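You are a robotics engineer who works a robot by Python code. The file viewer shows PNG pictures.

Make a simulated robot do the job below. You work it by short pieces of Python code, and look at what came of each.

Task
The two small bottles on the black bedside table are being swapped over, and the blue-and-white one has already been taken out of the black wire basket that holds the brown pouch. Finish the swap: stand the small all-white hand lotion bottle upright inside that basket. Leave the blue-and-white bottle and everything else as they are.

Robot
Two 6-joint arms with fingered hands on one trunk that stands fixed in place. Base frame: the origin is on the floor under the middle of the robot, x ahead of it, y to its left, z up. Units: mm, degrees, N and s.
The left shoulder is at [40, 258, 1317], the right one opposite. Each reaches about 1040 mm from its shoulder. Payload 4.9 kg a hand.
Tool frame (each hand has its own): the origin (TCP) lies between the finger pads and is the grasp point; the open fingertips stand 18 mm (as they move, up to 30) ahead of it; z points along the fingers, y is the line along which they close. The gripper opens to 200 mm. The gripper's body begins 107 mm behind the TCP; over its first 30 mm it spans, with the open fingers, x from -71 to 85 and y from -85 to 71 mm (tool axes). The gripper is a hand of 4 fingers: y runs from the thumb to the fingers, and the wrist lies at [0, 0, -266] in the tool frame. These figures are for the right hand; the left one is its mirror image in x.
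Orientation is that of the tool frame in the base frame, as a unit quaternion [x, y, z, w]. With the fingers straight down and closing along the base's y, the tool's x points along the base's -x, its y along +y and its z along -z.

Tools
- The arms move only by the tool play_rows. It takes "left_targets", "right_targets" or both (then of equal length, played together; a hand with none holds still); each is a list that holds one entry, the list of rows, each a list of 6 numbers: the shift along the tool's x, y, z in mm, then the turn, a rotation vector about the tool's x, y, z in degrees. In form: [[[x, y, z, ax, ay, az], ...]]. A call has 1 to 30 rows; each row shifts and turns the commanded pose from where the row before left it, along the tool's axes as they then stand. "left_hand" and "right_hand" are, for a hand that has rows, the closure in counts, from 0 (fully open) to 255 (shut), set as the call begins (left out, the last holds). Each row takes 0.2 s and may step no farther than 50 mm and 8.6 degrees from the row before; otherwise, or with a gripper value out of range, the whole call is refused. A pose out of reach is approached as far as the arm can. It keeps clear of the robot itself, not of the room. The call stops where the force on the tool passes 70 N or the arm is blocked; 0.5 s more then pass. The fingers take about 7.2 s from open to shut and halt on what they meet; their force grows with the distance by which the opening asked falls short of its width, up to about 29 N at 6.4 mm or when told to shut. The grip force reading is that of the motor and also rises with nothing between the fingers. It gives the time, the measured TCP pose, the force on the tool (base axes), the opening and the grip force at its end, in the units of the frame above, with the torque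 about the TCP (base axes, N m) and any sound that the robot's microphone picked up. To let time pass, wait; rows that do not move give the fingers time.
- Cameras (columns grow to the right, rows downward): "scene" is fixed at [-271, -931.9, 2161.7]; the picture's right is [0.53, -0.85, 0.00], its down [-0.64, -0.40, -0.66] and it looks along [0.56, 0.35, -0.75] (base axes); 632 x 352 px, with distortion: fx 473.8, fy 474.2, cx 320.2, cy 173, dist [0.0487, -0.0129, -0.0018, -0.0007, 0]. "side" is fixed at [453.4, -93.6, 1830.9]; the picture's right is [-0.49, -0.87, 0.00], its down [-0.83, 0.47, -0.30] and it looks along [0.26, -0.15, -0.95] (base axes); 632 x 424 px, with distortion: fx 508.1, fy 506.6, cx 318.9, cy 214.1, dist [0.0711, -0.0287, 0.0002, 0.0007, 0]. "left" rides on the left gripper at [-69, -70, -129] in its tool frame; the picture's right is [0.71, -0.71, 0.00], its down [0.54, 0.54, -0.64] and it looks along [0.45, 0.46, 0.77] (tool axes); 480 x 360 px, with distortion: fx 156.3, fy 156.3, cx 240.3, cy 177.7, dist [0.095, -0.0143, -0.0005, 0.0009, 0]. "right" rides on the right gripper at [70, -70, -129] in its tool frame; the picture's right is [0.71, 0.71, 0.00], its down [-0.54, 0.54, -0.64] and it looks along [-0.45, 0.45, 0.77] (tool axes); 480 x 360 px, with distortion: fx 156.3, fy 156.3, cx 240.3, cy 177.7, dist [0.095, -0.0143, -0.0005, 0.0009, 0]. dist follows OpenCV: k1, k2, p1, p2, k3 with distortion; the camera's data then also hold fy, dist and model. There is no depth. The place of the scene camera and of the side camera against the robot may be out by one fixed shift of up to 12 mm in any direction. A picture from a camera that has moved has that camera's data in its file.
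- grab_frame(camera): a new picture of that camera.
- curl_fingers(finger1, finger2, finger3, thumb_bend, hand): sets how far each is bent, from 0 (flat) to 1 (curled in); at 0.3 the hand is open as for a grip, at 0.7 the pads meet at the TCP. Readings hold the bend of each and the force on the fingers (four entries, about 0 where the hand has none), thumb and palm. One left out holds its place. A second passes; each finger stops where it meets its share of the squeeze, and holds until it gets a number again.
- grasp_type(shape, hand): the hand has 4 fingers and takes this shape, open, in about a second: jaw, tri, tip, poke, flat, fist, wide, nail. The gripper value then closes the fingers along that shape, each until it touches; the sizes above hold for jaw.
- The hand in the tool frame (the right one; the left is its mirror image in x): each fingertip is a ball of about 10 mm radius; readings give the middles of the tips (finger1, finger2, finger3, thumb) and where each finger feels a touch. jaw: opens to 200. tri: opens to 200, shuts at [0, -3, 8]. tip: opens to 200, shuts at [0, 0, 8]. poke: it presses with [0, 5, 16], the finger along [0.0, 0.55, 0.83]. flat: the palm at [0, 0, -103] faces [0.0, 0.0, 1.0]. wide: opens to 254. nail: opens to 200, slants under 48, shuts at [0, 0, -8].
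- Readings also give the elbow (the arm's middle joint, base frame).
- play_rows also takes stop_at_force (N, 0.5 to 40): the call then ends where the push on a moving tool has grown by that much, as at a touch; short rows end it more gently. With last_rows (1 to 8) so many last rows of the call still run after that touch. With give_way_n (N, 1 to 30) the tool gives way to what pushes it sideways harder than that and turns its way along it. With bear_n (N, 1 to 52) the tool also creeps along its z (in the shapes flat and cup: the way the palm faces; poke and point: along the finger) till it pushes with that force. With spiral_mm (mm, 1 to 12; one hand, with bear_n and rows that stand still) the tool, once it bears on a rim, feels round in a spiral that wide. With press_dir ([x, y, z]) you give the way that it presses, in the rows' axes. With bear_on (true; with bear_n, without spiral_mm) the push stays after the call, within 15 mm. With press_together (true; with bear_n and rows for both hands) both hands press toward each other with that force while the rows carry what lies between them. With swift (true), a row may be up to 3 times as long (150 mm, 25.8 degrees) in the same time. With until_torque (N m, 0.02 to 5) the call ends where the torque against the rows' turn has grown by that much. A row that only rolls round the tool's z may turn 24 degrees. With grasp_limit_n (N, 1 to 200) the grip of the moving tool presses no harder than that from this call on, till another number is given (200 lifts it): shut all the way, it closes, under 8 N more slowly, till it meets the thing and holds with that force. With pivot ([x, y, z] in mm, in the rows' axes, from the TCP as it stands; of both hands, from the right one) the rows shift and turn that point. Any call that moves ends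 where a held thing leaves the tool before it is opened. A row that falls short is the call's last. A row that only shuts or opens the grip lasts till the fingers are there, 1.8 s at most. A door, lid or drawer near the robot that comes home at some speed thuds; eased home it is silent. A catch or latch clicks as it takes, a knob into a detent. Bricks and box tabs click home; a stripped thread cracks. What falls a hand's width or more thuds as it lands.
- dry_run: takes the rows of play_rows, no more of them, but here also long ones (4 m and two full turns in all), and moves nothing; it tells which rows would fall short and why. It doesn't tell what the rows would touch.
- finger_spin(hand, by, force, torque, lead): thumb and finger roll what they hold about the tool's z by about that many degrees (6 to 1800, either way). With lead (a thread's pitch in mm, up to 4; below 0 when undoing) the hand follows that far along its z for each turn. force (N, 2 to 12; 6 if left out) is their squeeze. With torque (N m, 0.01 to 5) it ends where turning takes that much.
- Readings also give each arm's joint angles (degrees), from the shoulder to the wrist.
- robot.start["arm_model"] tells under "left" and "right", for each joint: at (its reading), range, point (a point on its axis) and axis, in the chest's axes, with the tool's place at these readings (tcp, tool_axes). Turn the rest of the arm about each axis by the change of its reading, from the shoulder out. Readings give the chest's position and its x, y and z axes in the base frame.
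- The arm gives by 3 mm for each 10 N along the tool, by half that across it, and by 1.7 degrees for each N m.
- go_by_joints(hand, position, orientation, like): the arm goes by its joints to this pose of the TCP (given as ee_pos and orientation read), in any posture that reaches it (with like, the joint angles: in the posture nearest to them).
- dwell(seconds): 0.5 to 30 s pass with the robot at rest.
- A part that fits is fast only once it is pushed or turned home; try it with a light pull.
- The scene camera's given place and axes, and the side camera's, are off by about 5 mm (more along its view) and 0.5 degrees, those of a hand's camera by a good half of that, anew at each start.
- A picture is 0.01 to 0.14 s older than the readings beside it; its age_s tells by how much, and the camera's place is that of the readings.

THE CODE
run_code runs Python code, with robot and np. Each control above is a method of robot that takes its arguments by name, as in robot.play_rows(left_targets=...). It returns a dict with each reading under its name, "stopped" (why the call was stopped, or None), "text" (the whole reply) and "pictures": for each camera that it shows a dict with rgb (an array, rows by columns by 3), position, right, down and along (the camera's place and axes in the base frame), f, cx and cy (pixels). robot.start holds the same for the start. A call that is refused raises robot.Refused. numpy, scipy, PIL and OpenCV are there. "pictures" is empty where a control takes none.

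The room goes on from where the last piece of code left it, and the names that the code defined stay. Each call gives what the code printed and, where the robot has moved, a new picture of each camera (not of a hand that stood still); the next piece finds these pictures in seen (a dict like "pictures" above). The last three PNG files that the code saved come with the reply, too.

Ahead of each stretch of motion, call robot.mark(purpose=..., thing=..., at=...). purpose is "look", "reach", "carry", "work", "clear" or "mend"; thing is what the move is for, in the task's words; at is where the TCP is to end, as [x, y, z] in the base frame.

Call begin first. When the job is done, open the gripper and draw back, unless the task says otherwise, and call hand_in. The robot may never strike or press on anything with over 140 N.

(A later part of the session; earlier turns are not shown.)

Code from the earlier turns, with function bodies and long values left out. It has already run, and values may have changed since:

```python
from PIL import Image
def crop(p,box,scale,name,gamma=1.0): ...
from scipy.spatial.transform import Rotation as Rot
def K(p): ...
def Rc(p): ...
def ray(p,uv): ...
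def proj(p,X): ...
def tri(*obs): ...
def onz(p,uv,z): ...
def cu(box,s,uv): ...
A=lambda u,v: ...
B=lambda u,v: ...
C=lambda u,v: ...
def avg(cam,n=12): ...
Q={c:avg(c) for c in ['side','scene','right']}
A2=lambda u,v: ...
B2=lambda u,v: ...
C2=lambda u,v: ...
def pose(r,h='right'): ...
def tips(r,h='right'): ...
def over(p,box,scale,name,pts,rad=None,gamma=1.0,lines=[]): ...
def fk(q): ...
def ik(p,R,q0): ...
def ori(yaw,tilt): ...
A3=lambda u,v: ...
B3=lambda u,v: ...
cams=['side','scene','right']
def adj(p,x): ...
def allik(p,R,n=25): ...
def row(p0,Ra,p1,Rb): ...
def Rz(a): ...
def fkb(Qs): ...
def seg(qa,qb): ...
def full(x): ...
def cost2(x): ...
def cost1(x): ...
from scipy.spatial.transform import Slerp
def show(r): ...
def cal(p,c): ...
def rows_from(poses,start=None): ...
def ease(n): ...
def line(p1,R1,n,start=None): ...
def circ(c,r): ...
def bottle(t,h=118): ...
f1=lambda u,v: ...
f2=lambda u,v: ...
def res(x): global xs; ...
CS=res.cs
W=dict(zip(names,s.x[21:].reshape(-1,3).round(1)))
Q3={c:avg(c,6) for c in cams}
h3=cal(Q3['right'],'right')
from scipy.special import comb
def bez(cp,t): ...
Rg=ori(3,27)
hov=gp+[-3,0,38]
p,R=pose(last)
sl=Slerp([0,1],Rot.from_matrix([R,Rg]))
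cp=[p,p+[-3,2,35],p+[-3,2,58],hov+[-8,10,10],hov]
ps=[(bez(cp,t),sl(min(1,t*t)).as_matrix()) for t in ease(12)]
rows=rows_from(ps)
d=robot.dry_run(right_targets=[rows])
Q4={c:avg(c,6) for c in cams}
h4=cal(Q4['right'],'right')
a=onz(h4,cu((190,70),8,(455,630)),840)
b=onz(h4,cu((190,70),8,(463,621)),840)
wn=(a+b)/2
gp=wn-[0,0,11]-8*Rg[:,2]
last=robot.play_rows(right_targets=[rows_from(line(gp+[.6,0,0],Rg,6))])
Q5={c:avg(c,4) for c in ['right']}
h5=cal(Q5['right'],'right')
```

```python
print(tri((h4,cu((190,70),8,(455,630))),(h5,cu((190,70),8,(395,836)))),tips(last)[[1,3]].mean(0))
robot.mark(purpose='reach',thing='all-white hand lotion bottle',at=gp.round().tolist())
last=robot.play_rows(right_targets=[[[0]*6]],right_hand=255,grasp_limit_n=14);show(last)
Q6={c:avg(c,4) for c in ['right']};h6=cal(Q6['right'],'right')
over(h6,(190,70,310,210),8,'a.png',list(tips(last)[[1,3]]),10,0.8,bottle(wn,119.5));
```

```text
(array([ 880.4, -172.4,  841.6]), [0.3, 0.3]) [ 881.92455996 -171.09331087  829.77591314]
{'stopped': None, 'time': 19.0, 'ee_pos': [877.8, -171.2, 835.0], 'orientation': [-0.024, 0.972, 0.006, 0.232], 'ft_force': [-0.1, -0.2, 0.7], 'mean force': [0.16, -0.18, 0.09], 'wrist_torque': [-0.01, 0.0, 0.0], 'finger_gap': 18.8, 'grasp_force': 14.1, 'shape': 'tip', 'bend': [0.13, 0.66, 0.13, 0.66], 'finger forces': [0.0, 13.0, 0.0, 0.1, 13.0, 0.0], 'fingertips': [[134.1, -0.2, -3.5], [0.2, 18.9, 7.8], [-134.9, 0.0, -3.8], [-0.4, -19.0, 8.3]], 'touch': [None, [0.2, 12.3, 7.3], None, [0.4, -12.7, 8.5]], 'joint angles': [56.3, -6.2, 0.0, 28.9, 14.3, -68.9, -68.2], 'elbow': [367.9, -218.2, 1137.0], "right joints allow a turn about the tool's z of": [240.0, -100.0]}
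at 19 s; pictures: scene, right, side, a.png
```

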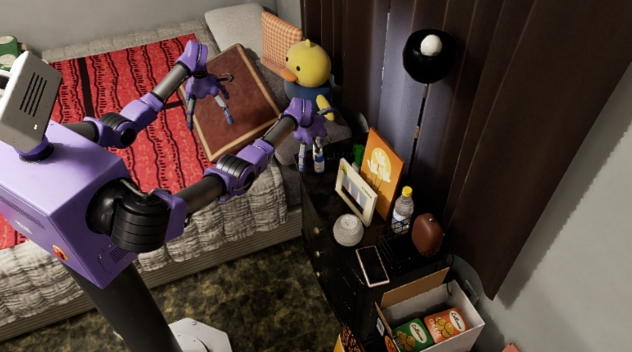

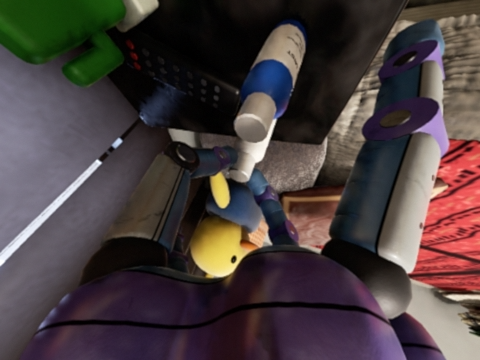

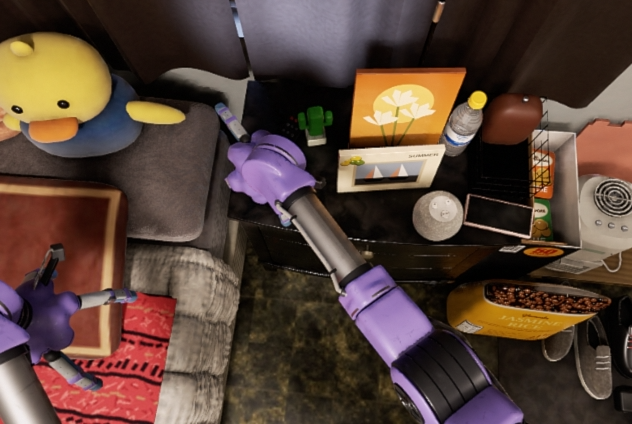

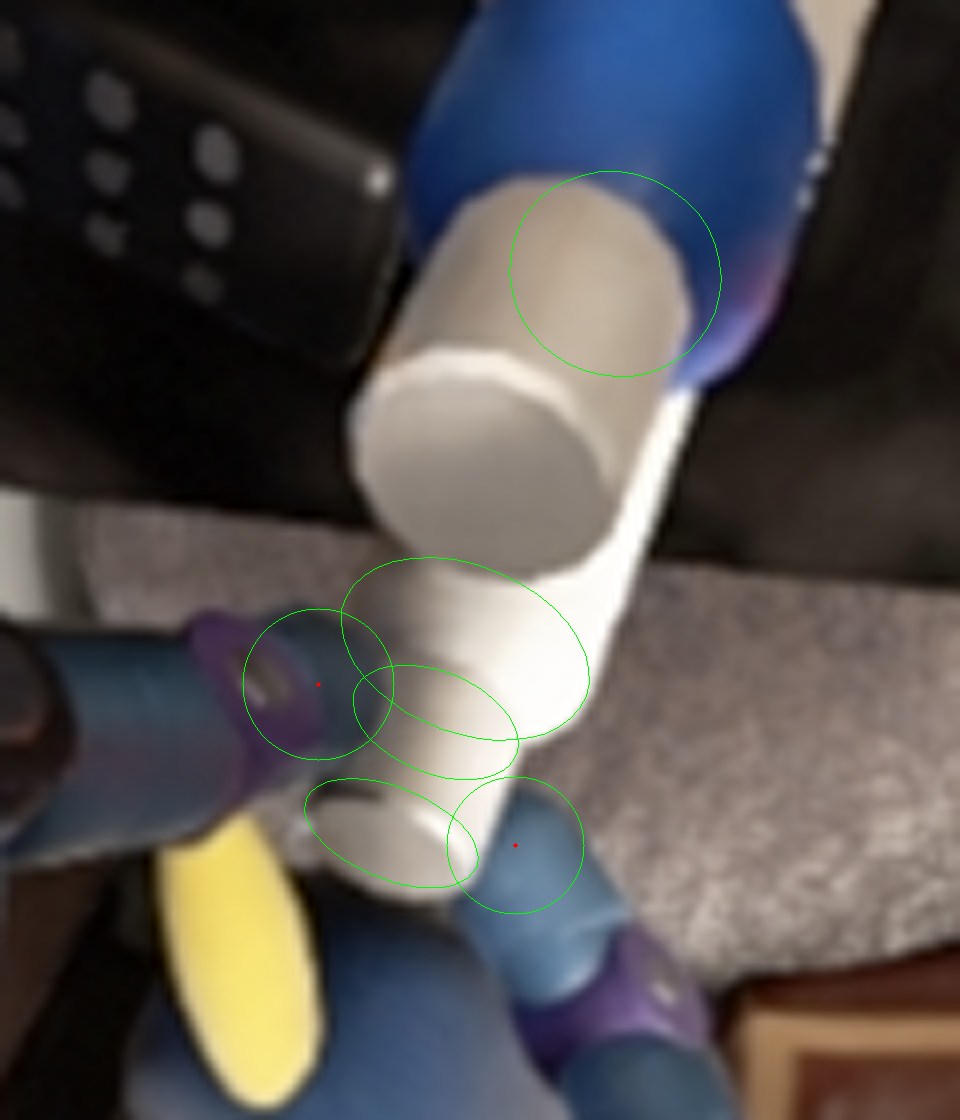

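```python
r6_=last;pg,Rgm=pose(last)
btop=np.array([880.6,-171.6,841.]);bt_tool=Rgm.T@(btop-pg);up_tool=Rgm.T@[0,0,1.]
NL,NR=W['NL'],W['NR'];lf=(NL-NR)*[1,1,0];lf/=np.linalg.norm(lf);dp=np.array([lf[1],-lf[0],0]);O=(NL+NR)/2
bk=lambda X:np.round([(X-O)@dp,(X-O)@lf,X[2]])
print(lf,dp,O,'FR',bk(onz(CS['side'],A2(775,145)[1],822)),'knob',bk(W['knob']))
print('pouch front',[bk(onz(CS['side'],A2(*q)[1],745)) for q in [(270,495),(450,520),(550,515)]])
print('sheep',tri((CS['side'],B(115,745)[1]),(CS['scene'],cu((270,130),9,(710,830))))))
spot=O+57*dp-4*lf
Rp=Rz(-54)@Rgm
place=np.r_[spot[:2],841]-Rp@bt_tool;hovp=place+[0,0,130];print(place,ik(place,Rp,[14,38,0,76,37,-82,-21]))
print('spare fingers',bk(place+Rp@[134,0,-4]),bk(place+Rp@[-134,0,-4]))
from scipy.interpolate import BSpline
cp=np.array([pg,pg+[0,2,60],pg+[0,3,130],pg+[-5,0,200],[770,-290,1040],[680,-480,1035],hovp+[8,25,65],hovp+[0,0,30],hovp])
k=3;kn=np.r_[[0]*k,np.linspace(0,1,len(cp)-k+1),[1]*k];cv=BSpline(kn,cp,k)(np.linspace(0,1,500))
sl_=np.r_[0,np.cumsum(np.linalg.norm(np.diff(cv,axis=0),axis=1))]
ps=[]
for t in ease(30):
    X=np.array([np.interp(t*sl_[-1],sl_,cv[:,i]) for i in range(3)]);u=np.clip((t-.17)/.8,0,1)
    ps.append((X,Rz(-54*(3*u*u-2*u**3))@Rgm))
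qq=last['right_joint angles']
for a,b in ps[1::2]:
    qq,e=ik(a,b,qq);print((a+b@bt_tool-[0,0,121]).round(),qq.round(),round(e))
rows=rows_from(ps);print(robot.dry_run(right_targets=[rows])['text'],np.abs(np.linalg.norm(np.array(rows)[:,:3],axis=1)).max())
```

```text
Traceback (most recent call last):
  File "code19", line 8
    print('sheep',tri((CS['side'],B(115,745)[1]),(CS['scene'],cu((270,130),9,(710,830))))))
                                                                                          ^
SyntaxError: unmatched ')'
at 19 s; pictures: none, as the robot has not moved
```

```python
r6_=last;pg,Rgm=pose(last)
btop=np.array([880.6,-171.6,841.]);bt_tool=Rgm.T@(btop-pg);up_tool=Rgm.T@[0,0,1.]
NL,NR=W['NL'],W['NR'];lf=(NL-NR)*[1,1,0];lf/=np.linalg.norm(lf);dp=np.array([lf[1],-lf[0],0]);O=(NL+NR)/2
bk=lambda X:np.round([(X-O)@dp,(X-O)@lf,X[2]])
print(lf,dp,O,'FR',bk(onz(CS['side'],A2(775,145)[1],822)),'knob',bk(W['knob']))
print('pouch front',[bk(onz(CS['side'],A2(*q)[1],745)) for q in [(270,495),(450,520),(550,515)]])
print('sheep',tri((CS['side'],B(115,745)[1]),(CS['scene'],cu((270,130),9,(710,830)))))
spot=O+57*dp-4*lf
Rp=Rz(-54)@Rgm
place=np.r_[spot[:2],841]-Rp@bt_tool;hovp=place+[0,0,130];print(place,ik(place,Rp,[14,38,0,76,37,-82,-21]))
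print('spare fingers',bk(place+Rp@[134,0,-4]),bk(place+Rp@[-134,0,-4]))
from scipy.interpolate import BSpline
cp=np.array([pg,pg+[0,2,60],pg+[0,3,130],pg+[-5,0,200],[770,-290,1040],[680,-480,1035],hovp+[8,25,65],hovp+[0,0,30],hovp])
k=3;kn=np.r_[[0]*k,np.linspace(0,1,len(cp)-k+1),[1]*k];cv=BSpline(kn,cp,k)(np.linspace(0,1,500))
sl_=np.r_[0,np.cumsum(np.linalg.norm(np.diff(cv,axis=0),axis=1))]
ps=[]
for t in ease(30):
    X=np.array([np.interp(t*sl_[-1],sl_,cv[:,i]) for i in range(3)]);u=np.clip((t-.17)/.8,0,1)
    ps.append((X,Rz(-54*(3*u*u-2*u**3))@Rgm))
qq=last['right_joint angles']
for a,b in ps[1::2]:
    qq,e=ik(a,b,qq);print((a+b@bt_tool-[0,0,121]).round(),qq.round(),round(e))
rows=rows_from(ps);print(robot.dry_run(right_targets=[rows])['text'],np.linalg.norm(np.array(rows)[:,:3],axis=1).max())
```

```text
[0.55682638 0.83062891 0.        ] [ 0.83062891 -0.55682638  0.        ] [ 585.45 -638.05  822.65] FR [198. -72. 822.] knob [154.  -1. 887.]
pouch front [array([121.,  41., 745.]), array([117., -10., 745.]), array([120., -38., 745.])]
sheep (array([ 607.4, -475. ,  812.7]), [0.2, 0.2])
[ 629.24635028 -670.61125766  835.        ] (array([ 18.74281597,  38.78879418,   0.        ,  74.75497939,
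        45.86066866, -91.3826784 , -20.1543133 ]), np.float64(6.269217192493763e-13))
spare fingers [-61.  34. 778.] [167. -38. 899.]
[ 881. -171.  740.] [ 55.  -6.   0.  34.  15. -73. -67.] 0
[ 881. -170.  774.] [ 54.  -7.   0.  40.  18. -80. -65.] 0
[ 880. -169.  819.] [ 55.  -7.   0.  45.  20. -88. -62.] 0
[ 878. -171.  873.] [ 56.  -7.   0.  50.  24. -96. -59.] 0
[ 850. -201.  914.] [  53.   -6.    0.   63.   30. -109.  -53.] 0
[ 809. -253.  922.] [  47.   -2.    0.   76.   36. -118.  -45.] 0
[ 770. -311.  923.] [  42.    3.    0.   85.   42. -126.  -36.] 0
[ 735. -374.  923.] [  38.   10.    0.   91.   48. -131.  -25.] 0
[ 706. -437.  921.] [  35.   18.    0.   94.   54. -134.  -15.] 0
[ 682. -500.  919.] [  33.   26.    0.   94.   59. -134.   -7.] 0
[ 663. -559.  917.] [  32.   34.    0.   93.   62. -131.   -4.] 0
[ 648. -611.  911.] [  30.   40.    0.   90.   64. -126.   -4.] 0
[ 637. -652.  896.] [  28.   45.    0.   87.   64. -119.   -6.] 0
[ 631. -671.  870.] [  25.   46.    0.   85.   63. -113.   -9.] 0
[ 631. -673.  850.] [  24.   46.    0.   84.   61. -110.  -11.] 0
every row is in reach
right fingertips at the last pose, as now bent (base frame): [[554.0, -577.0, 910.0], [648.0, -663.0, 959.0], [705.0, -763.0, 1030.0], [618.0, -686.0, 959.0]] 35.4178045849185
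at 19 s; pictures: scene, side
```

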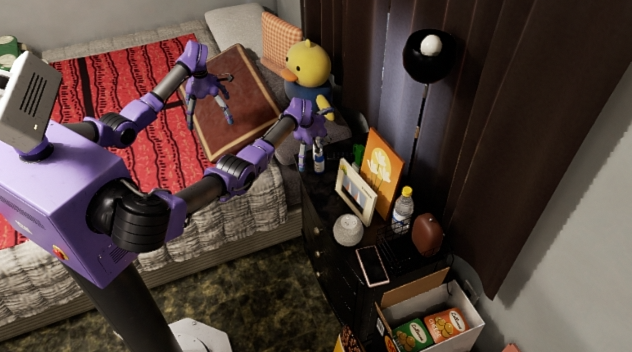

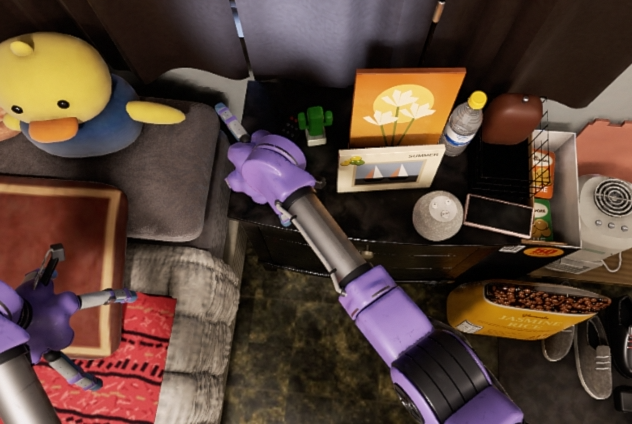

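```python
robot.mark(purpose='carry',thing='all-white hand lotion bottle',at=hovp.round().tolist())
last=robot.play_rows(right_targets=[rows]);show(last)
Q7={c:avg(c,8) for c in cams};h7=cal(Q7['right'],'right')
p,R=pose(last);bt=p+R@bt_tool
def rim(z): return np.array([np.r_[(O+a*dp+b*lf)[:2],z] for a,b in [(0,71),(0,0),(0,-71),(100,-71),(198,-71),(198,0),(198,71),(100,71),(0,71)]])
L=bottle(bt,121)+[rim(822),circ(np.r_[spot[:2],722],19)]
over(h7,(100,0,400,260),4,'a.png',[W['knob']],None,0.55,L)
over(cal(Q7['scene'],'scene'),(345,175,465,295),8,'b.png',[],None,0.55,L);
```

```text
{'stopped': None, 'time': 25.4, 'ee_pos': [629.5, -672.1, 964.9], 'orientation': [0.419, 0.878, -0.101, 0.208], 'ft_force': [0.0, 0.0, -1.5], 'wrist_torque': [-0.02, 0.02, -0.04], 'finger_gap': 18.7, 'grasp_force': 14.4, 'shape': 'tip', 'bend': [0.26, 0.67, 0.26, 0.66], 'finger forces': [0.0, 13.7, 0.0, 0.0, 13.6, 0.0], 'fingertips': [[115.5, -0.4, 6.5], [-0.9, 17.8, 7.8], [-116.1, 0.7, 6.0], [-0.4, -19.0, 8.3]], 'touch': [None, [-0.7, 11.8, 8.3], None, [-0.1, -13.2, 7.7]], 'joint angles': [24.0, 45.7, 0.0, 83.9, 60.6, -110.3, -11.2], 'elbow': [175.6, -524.8, 1089.1], "right joints allow a turn about the tool's z of": [180.0, -160.0]}
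at 25 s; pictures: scene, right, side, a.png, b.png
```

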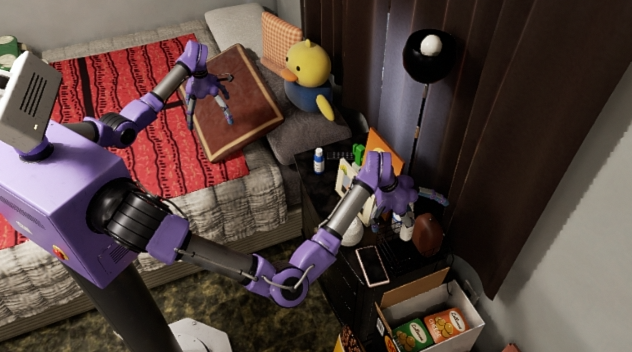

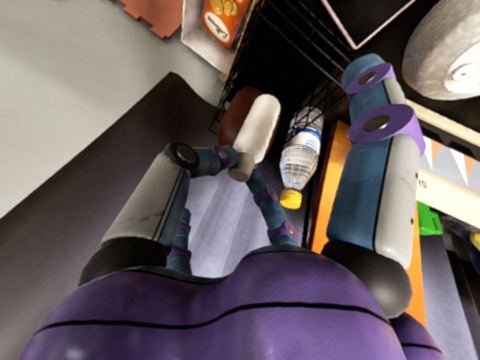

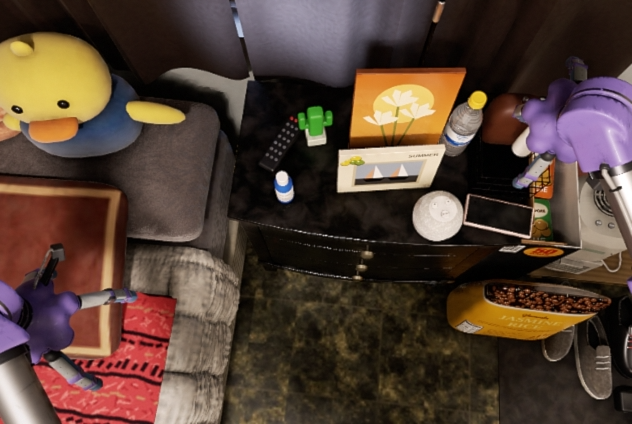

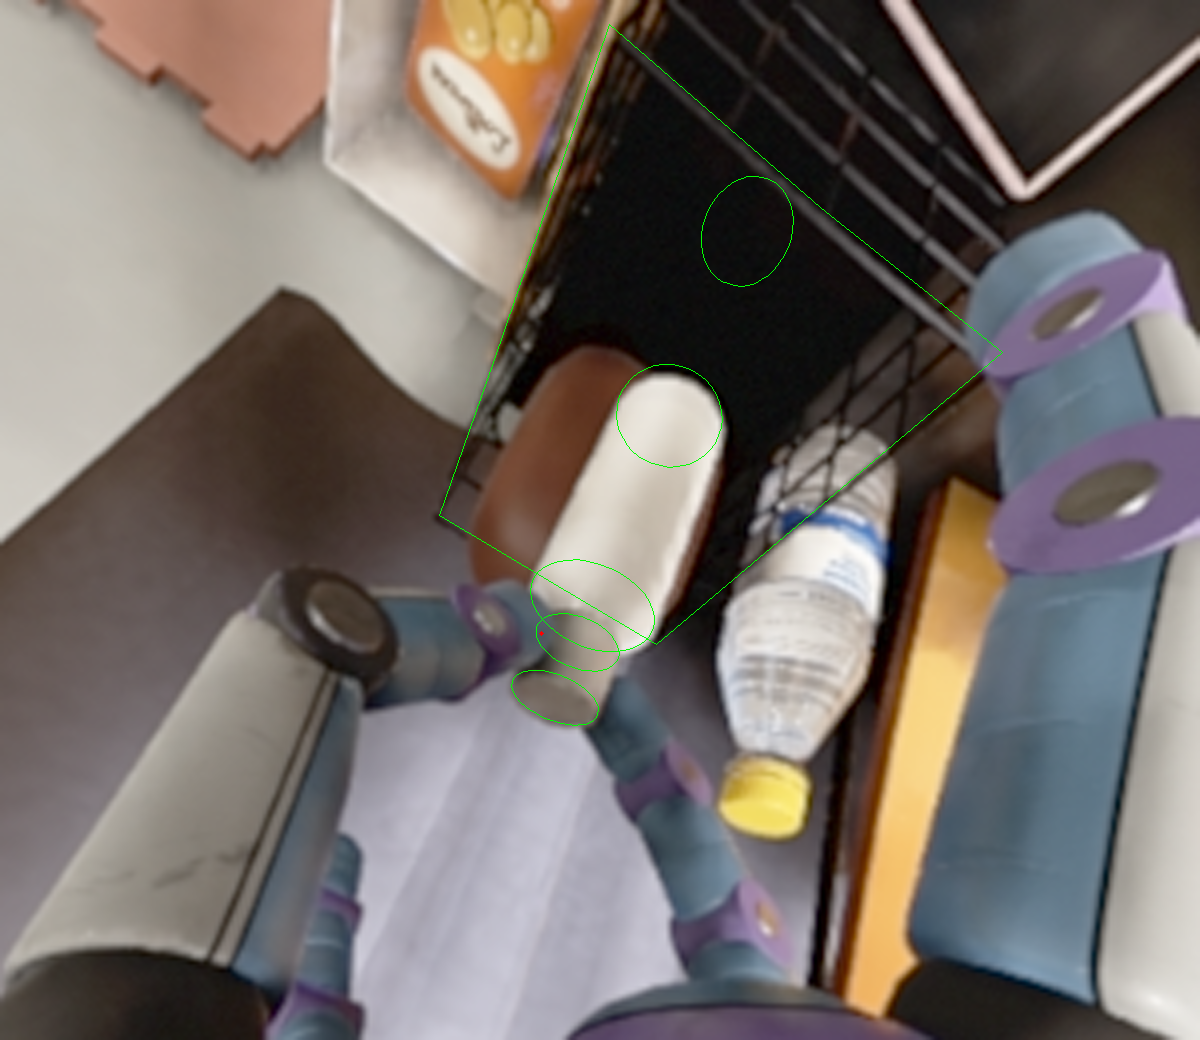

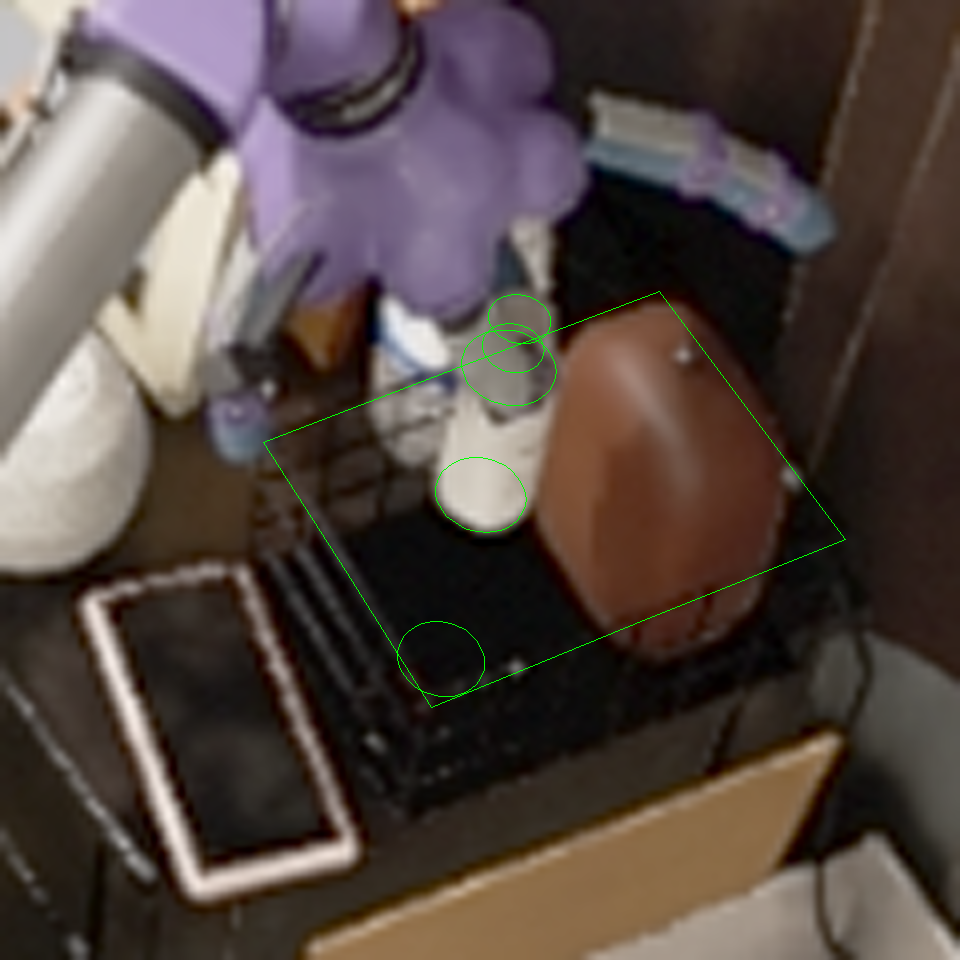

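```python
r7_=last
spot=O+53*dp-8*lf
Rp=Rz(-70)@Rgm
place=np.r_[spot[:2],841]-Rp@bt_tool
print(place,ik(place,Rp,last['right_joint angles']))
print('tips',[bk(place+Rp@np.array(t)) for t in last['right_fingertips']])
p,R=pose(last);sl=Slerp([0,1],Rot.from_matrix([R,Rp]));e_=place+[0,0,14]
ps=[]
for t in ease(13):
    u=min(1,1-(1-t)**2);ps.append((np.r_[p[:2]+u*(e_-p)[:2],p[2]+t*(e_[2]-p[2])],sl(u).as_matrix()))
rows=rows_from(ps);d=robot.dry_run(right_targets=[rows]);print(d['text']);assert 'fall short' not in d['text']
robot.mark(purpose='carry',thing='all-white hand lotion bottle',at=(place+[0,0,3]).round().tolist())
last=robot.play_rows(right_targets=[rows]);show(last)
Q8={c:avg(c,8) for c in cams};h8=cal(Q8['right'],'right')
p,R=pose(last);bt=p+R@bt_tool
L=bottle(bt,119)+[rim(822)]
over(h8,(80,0,400,260),4,'a.png',[W['knob']],None,0.55,L)
over(cal(Q8['scene'],'scene'),(345,175,465,295),8,'b.png',[],None,0.55,L);
```

```text
[ 624.43694168 -671.43888205  835.        ] (array([ 22.94259753,  34.83278918,   0.        ,  71.5490495 ,
        40.14635317, -99.23352985,  -2.87783667]), np.float64(3.2441310043677494e-13))
tips [array([-33.,  49., 777.]), array([ 64.,   6., 828.]), array([140., -64., 882.]), array([ 44., -24., 828.])]
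every row is in reach
right fingertips at the last pose, as now bent (base frame): [[587.0, -578.0, 793.0], [644.0, -668.0, 844.0], [667.0, -769.0, 897.0], [610.0, -681.0, 843.0]]
{'stopped': None, 'time': 28.4, 'ee_pos': [625.1, -670.1, 849.8], 'orientation': [0.536, 0.811, -0.127, 0.196], 'ft_force': [0.8, 0.2, -1.0], 'wrist_torque': [0.0, 0.03, -0.02], 'finger_gap': 18.7, 'grasp_force': 14.1, 'shape': 'tip', 'bend': [0.26, 0.67, 0.26, 0.66], 'finger forces': [0.1, 13.5, 0.0, 0.0, 13.5, 0.0], 'fingertips': [[115.5, -0.4, 6.5], [0.4, 17.5, 7.4], [-116.1, 0.7, 6.0], [-0.4, -19.0, 8.3]], 'touch': [None, [-0.4, 11.8, 8.0], None, [-0.3, -13.4, 7.9]], 'joint angles': [23.2, 35.5, 0.0, 73.1, 41.7, -101.2, -2.2], 'elbow': [192.7, -476.3, 1048.9], "right joints allow a turn about the tool's z of": [170.0, -170.0]}
at 28 s; pictures: scene, right, side, a.png, b.png
```

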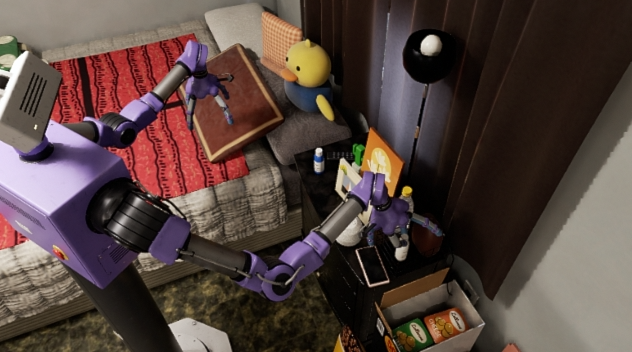

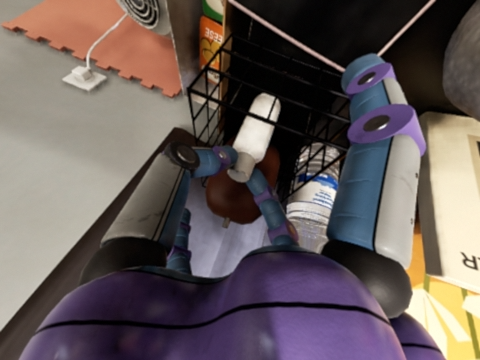

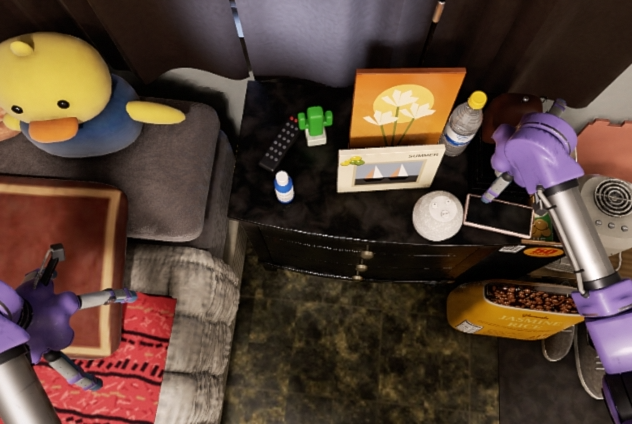

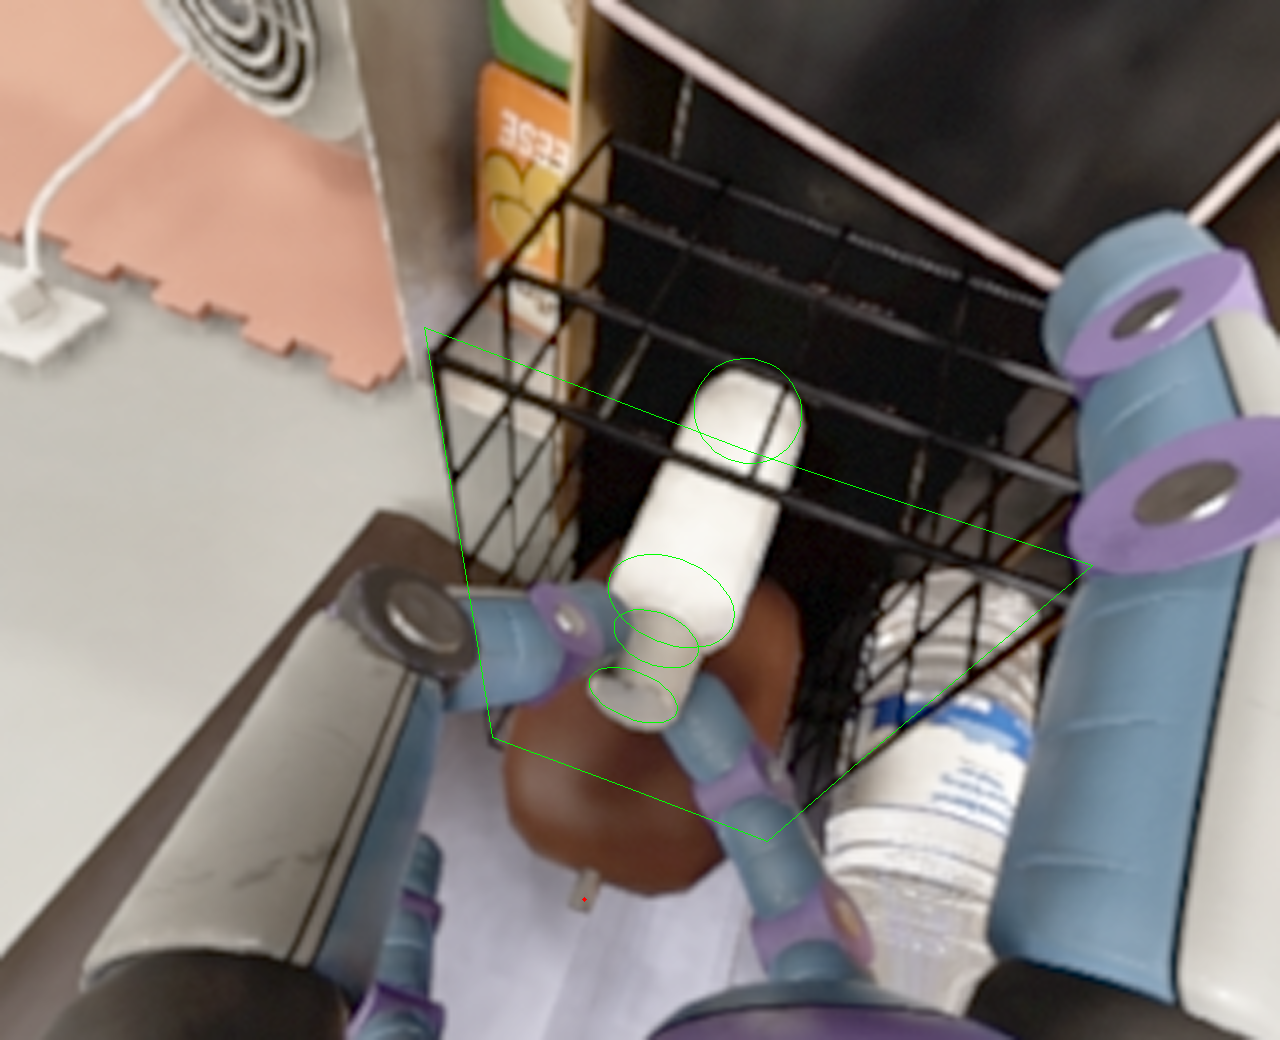

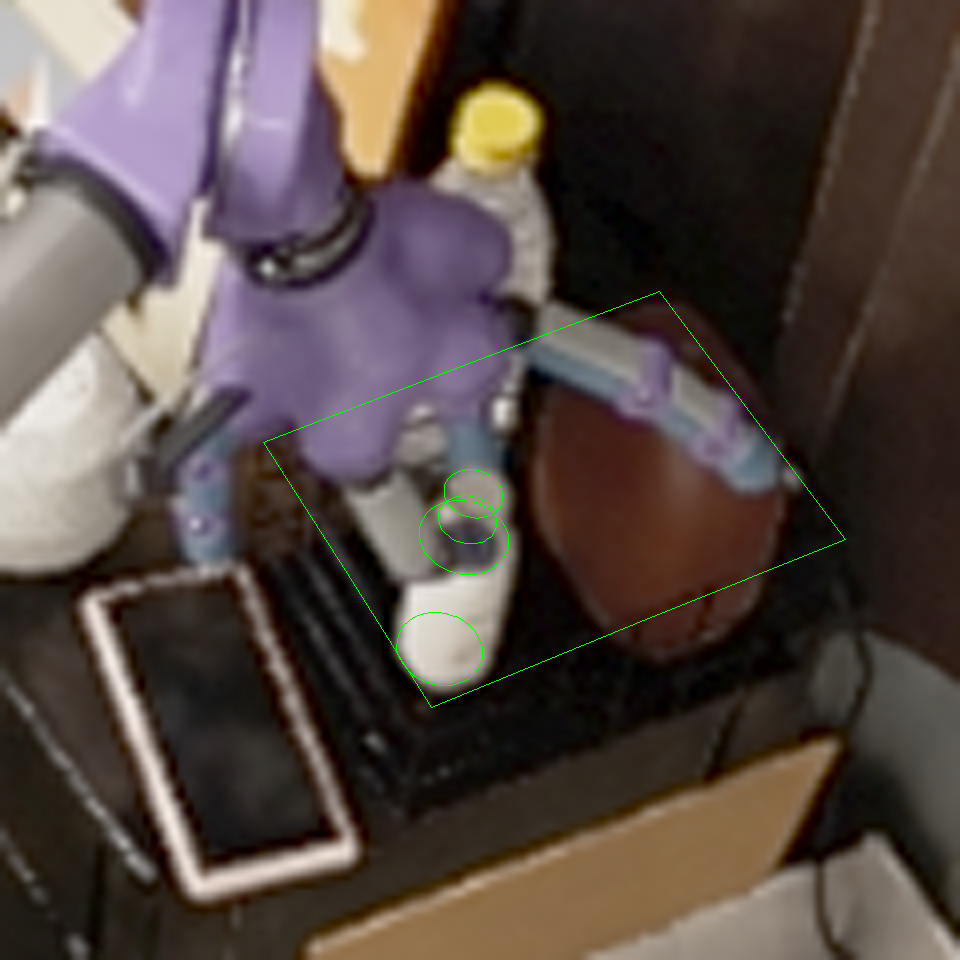

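```python
p,R=pose(last)
zs=np.cumsum([2.5,2.5,2,1.5]+[1]*10)
ps=[(p+2*dp*min(1,(i+1)/3)-[0,0,z],Rp) for i,z in enumerate(zs)]
robot.mark(purpose='carry',thing='all-white hand lotion bottle',at=(place+2*dp+[0,0,3]).round().tolist())
last=robot.play_rows(right_targets=[rows_from(ps)],stop_at_force=2.5);show(last)
Q9={c:avg(c,6) for c in cams};h9=cal(Q9['right'],'right')
p,R=pose(last);bt=p+R@bt_tool
L=bottle(bt,119)
over(h9,(80,0,400,260),4,'a.png',[W['knob']],None,0.55,L)
over(cal(Q9['scene'],'scene'),(345,175,465,295),8,'b.png',[],None,0.55,L);
```

```text
{'stopped': "stopped in row 10 (right hand): the force on the tool changed by as much as was asked; the commanded pose now lies on the row's line, as far along as the tool got", 'time': 30.9, 'ee_pos': [627.4, -671.6, 838.7], 'orientation': [0.54, 0.81, -0.126, 0.191], 'ft_force': [-0.4, 0.6, 0.9], 'wrist_torque': [-0.01, -0.01, -0.01], 'finger_gap': 18.7, 'grasp_force': 13.7, 'shape': 'tip', 'bend': [0.26, 0.67, 0.26, 0.66], 'finger forces': [0.0, 13.9, 0.0, 0.0, 13.6, 0.0], 'fingertips': [[115.5, -0.4, 6.5], [0.4, 17.5, 7.4], [-116.1, 0.7, 6.0], [-0.4, -19.0, 8.3]], 'touch': [None, [0.3, 11.1, 8.3], None, [-0.1, -12.3, 7.1]], 'joint angles': [23.9, 34.7, 0.0, 70.9, 40.4, -99.8, -2.9], 'elbow': [194.1, -472.2, 1049.5], "right joints allow a turn about the tool's z of": [170.0, -170.0]}
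at 31 s; pictures: scene, right, side, a.png, b.png
```

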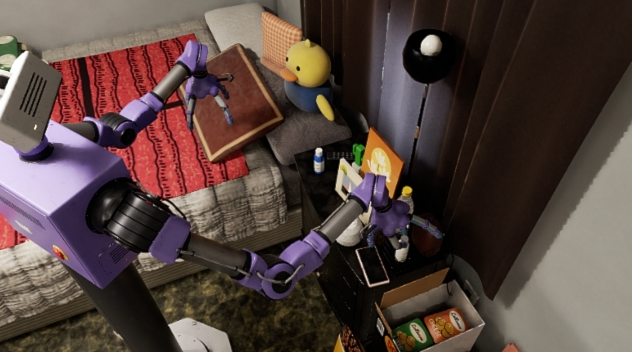

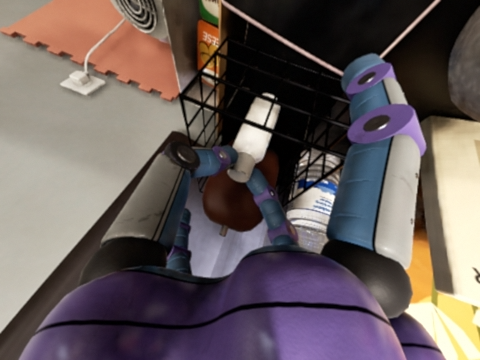

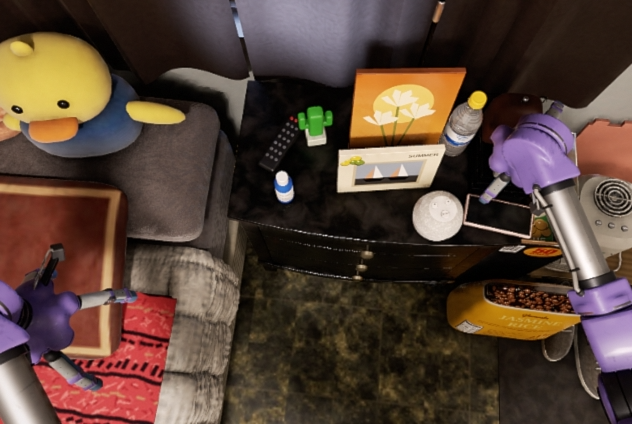

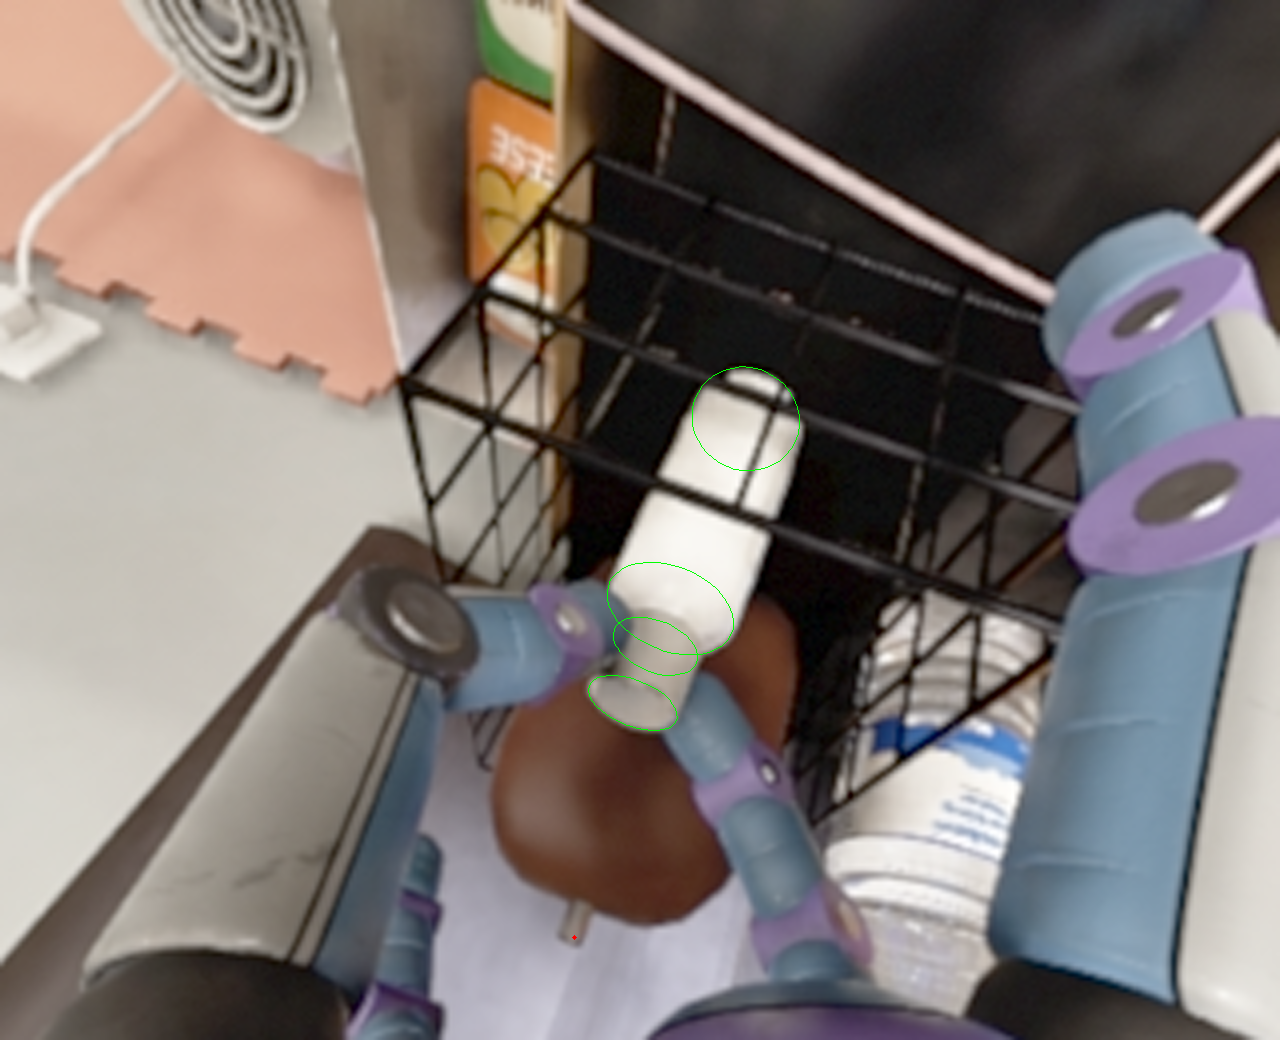

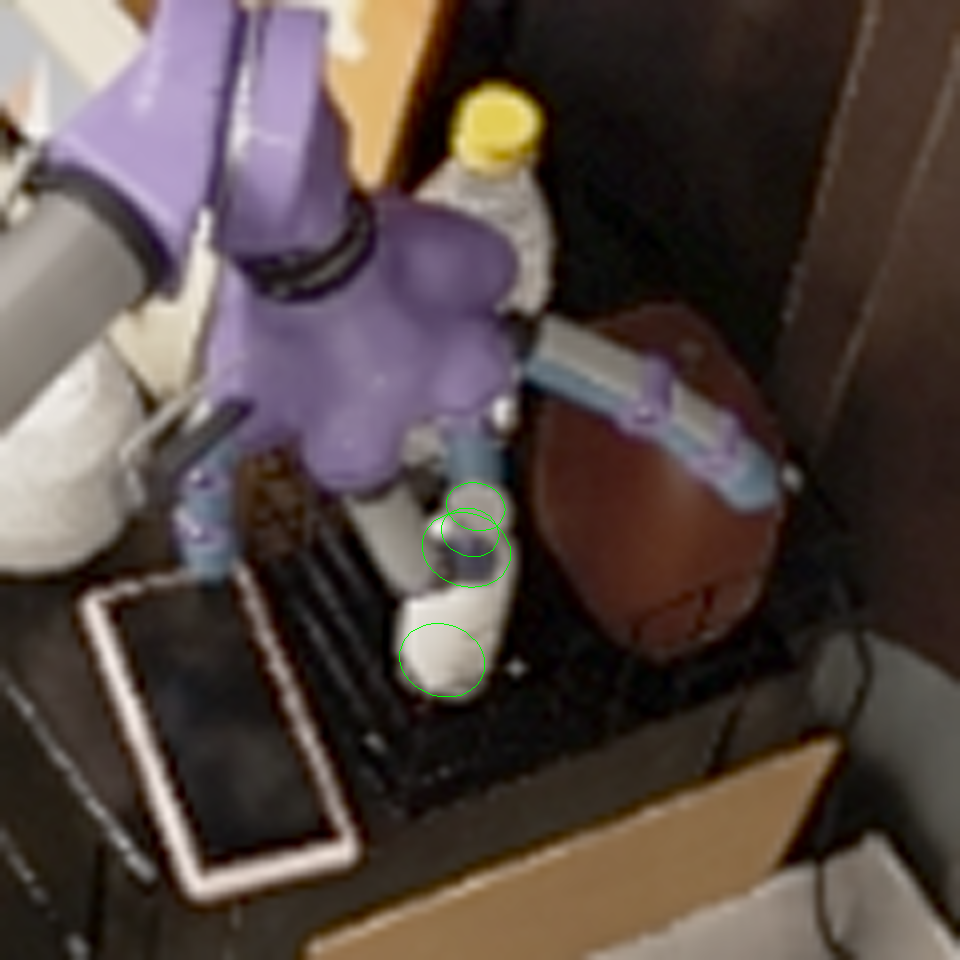

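```python
p,R=pose(last)
robot.mark(purpose='clear',thing='all-white hand lotion bottle',at=p.round().tolist())
last=robot.play_rows(right_targets=[[[0]*6]],right_hand=200);show(last)
Q10={c:avg(c,4) for c in ['right']}
over(cal(Q10['right'],'right'),(140,40,340,240),5,'a.png',[W['knob']],None,0.55,L);
```

```text
{'stopped': None, 'time': 32.3, 'ee_pos': [627.4, -671.7, 838.6], 'orientation': [0.54, 0.81, -0.126, 0.191], 'ft_force': [0.0, 0.1, -0.2], 'mean force': [0.07, -0.06, 0.3], 'wrist_torque': [-0.01, 0.04, 0.01], 'finger_gap': 42.9, 'grasp_force': 0.1, 'shape': 'tip', 'bend': [0.0, 0.61, 0.0, 0.61], 'finger forces': [0.1, 0.1, 0.0, 0.0, 0.0, 0.0], 'fingertips': [[144.6, -0.2, -13.0], [-0.2, 31.6, 8.1], [-145.1, -0.6, -11.5], [-0.4, -31.3, 7.5]], 'joint angles': [23.8, 34.7, 0.0, 70.9, 40.4, -99.7, -2.9], 'elbow': [194.1, -472.2, 1049.5], "right joints allow a turn about the tool's z of": [170.0, -170.0]}
at 32 s; pictures: scene, right, side, a.png
```

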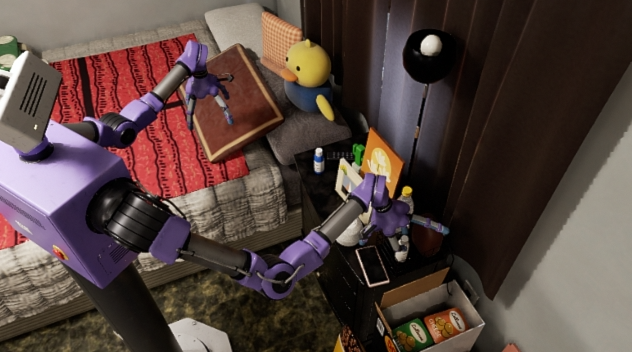

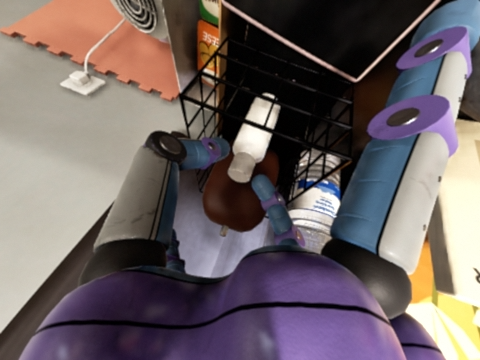

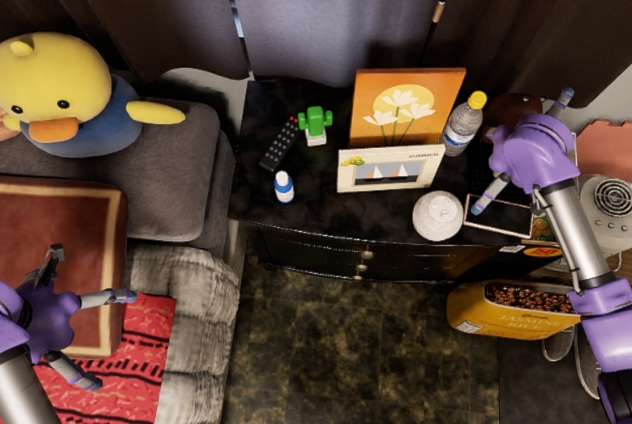

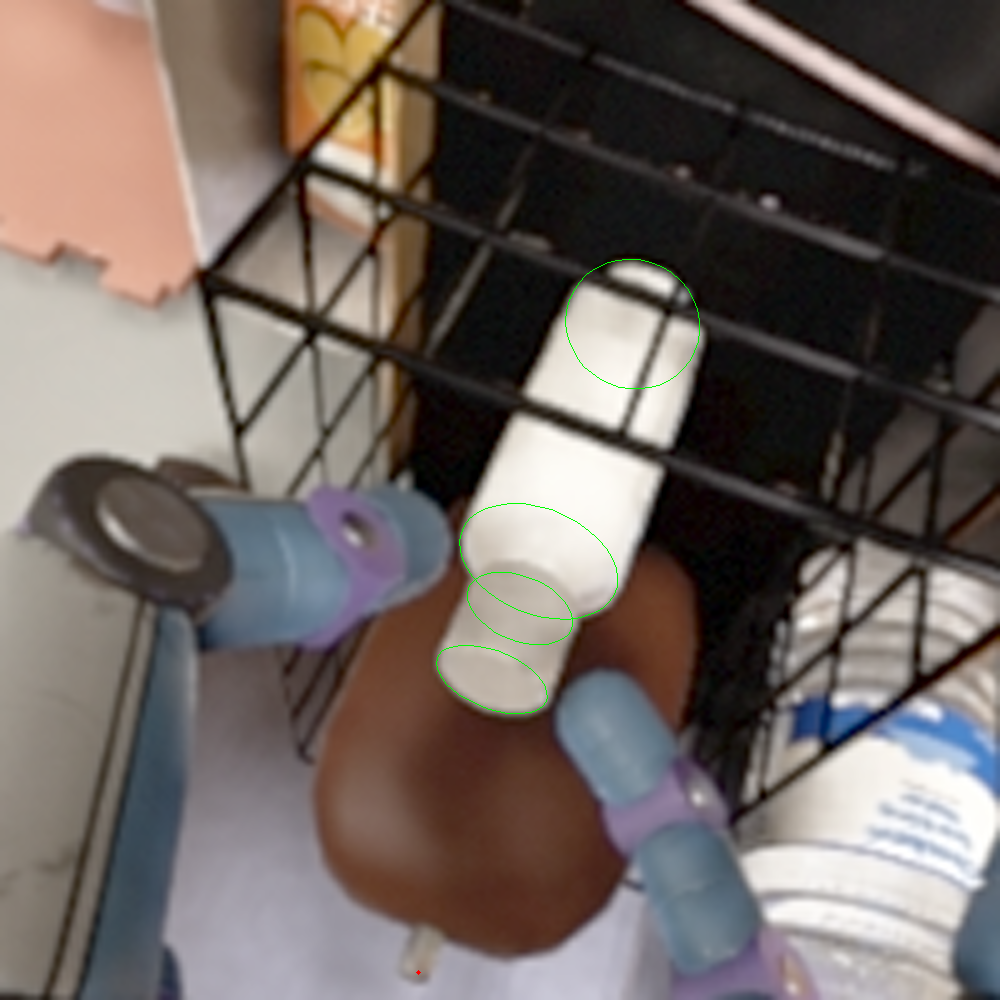

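```python
p,R=pose(last);end=np.array([525,-585,1005.]);Re=ori(-55,38);sl=Slerp([0,1],Rot.from_matrix([R,Re]))
cp=[p,p+[0,0,130],p+[-15,12,165],end]
ps=[(bez(cp,t),sl(min(1,t*t)).as_matrix()) for t in ease(18)]
rows=rows_from(ps);d=robot.dry_run(right_targets=[rows]);print(d['text']);assert 'fall short' not in d['text']
robot.mark(purpose='clear',thing='all-white hand lotion bottle',at=end.tolist())
last=robot.play_rows(right_targets=[rows],right_hand=0);show(last)
QF={c:avg(c,8) for c in cams}
Image.fromarray(np.vstack([over(cal(q['side'],'side'),(210,55,570,255),4,None,[],None,0.6) for q in (Q,QF)])).save('a.png')
over(cal(QF['scene'],'scene'),(345,175,465,295),8,'b.png',[W['knob'],W['yellow']],None,0.55,L+[rim(822)])
over(cal(QF['side'],'side'),(450,80,570,220),8,'c.png',[W['knob'],W['yellow']],None,0.55,L+[rim(822)]);
```

```text
every row is in reach
right fingertips at the last pose, as now bent (base frame): [[456.0, -484.0, 925.0], [555.0, -570.0, 998.0], [587.0, -671.0, 1104.0], [502.0, -606.0, 999.0]]
{'stopped': None, 'time': 36.3, 'ee_pos': [524.9, -582.3, 1004.4], 'orientation': [0.437, 0.837, -0.153, 0.291], 'ft_force': [0.1, 0.2, 0.1], 'wrist_torque': [0.0, -0.04, 0.0], 'finger_gap': 198.4, 'grasp_force': 0.0, 'shape': 'tip', 'bend': [0.0, 0.3, 0.0, 0.3], 'finger forces': [0.1, 0.0, 0.0, 0.0, 0.1, 0.0], 'fingertips': [[143.9, -0.5, -11.0], [-0.3, 110.0, 8.6], [-146.0, -0.9, -13.1], [-0.3, -110.3, 7.7]], 'joint angles': [-2.7, 65.6, 0.0, 119.0, 66.2, -112.6, 24.6], 'elbow': [66.2, -597.9, 1164.6], "right joints allow a turn about the tool's z of": [140.0, -190.0]}
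at 36 s; pictures: scene, right, side, a.png, b.png, c.png
```

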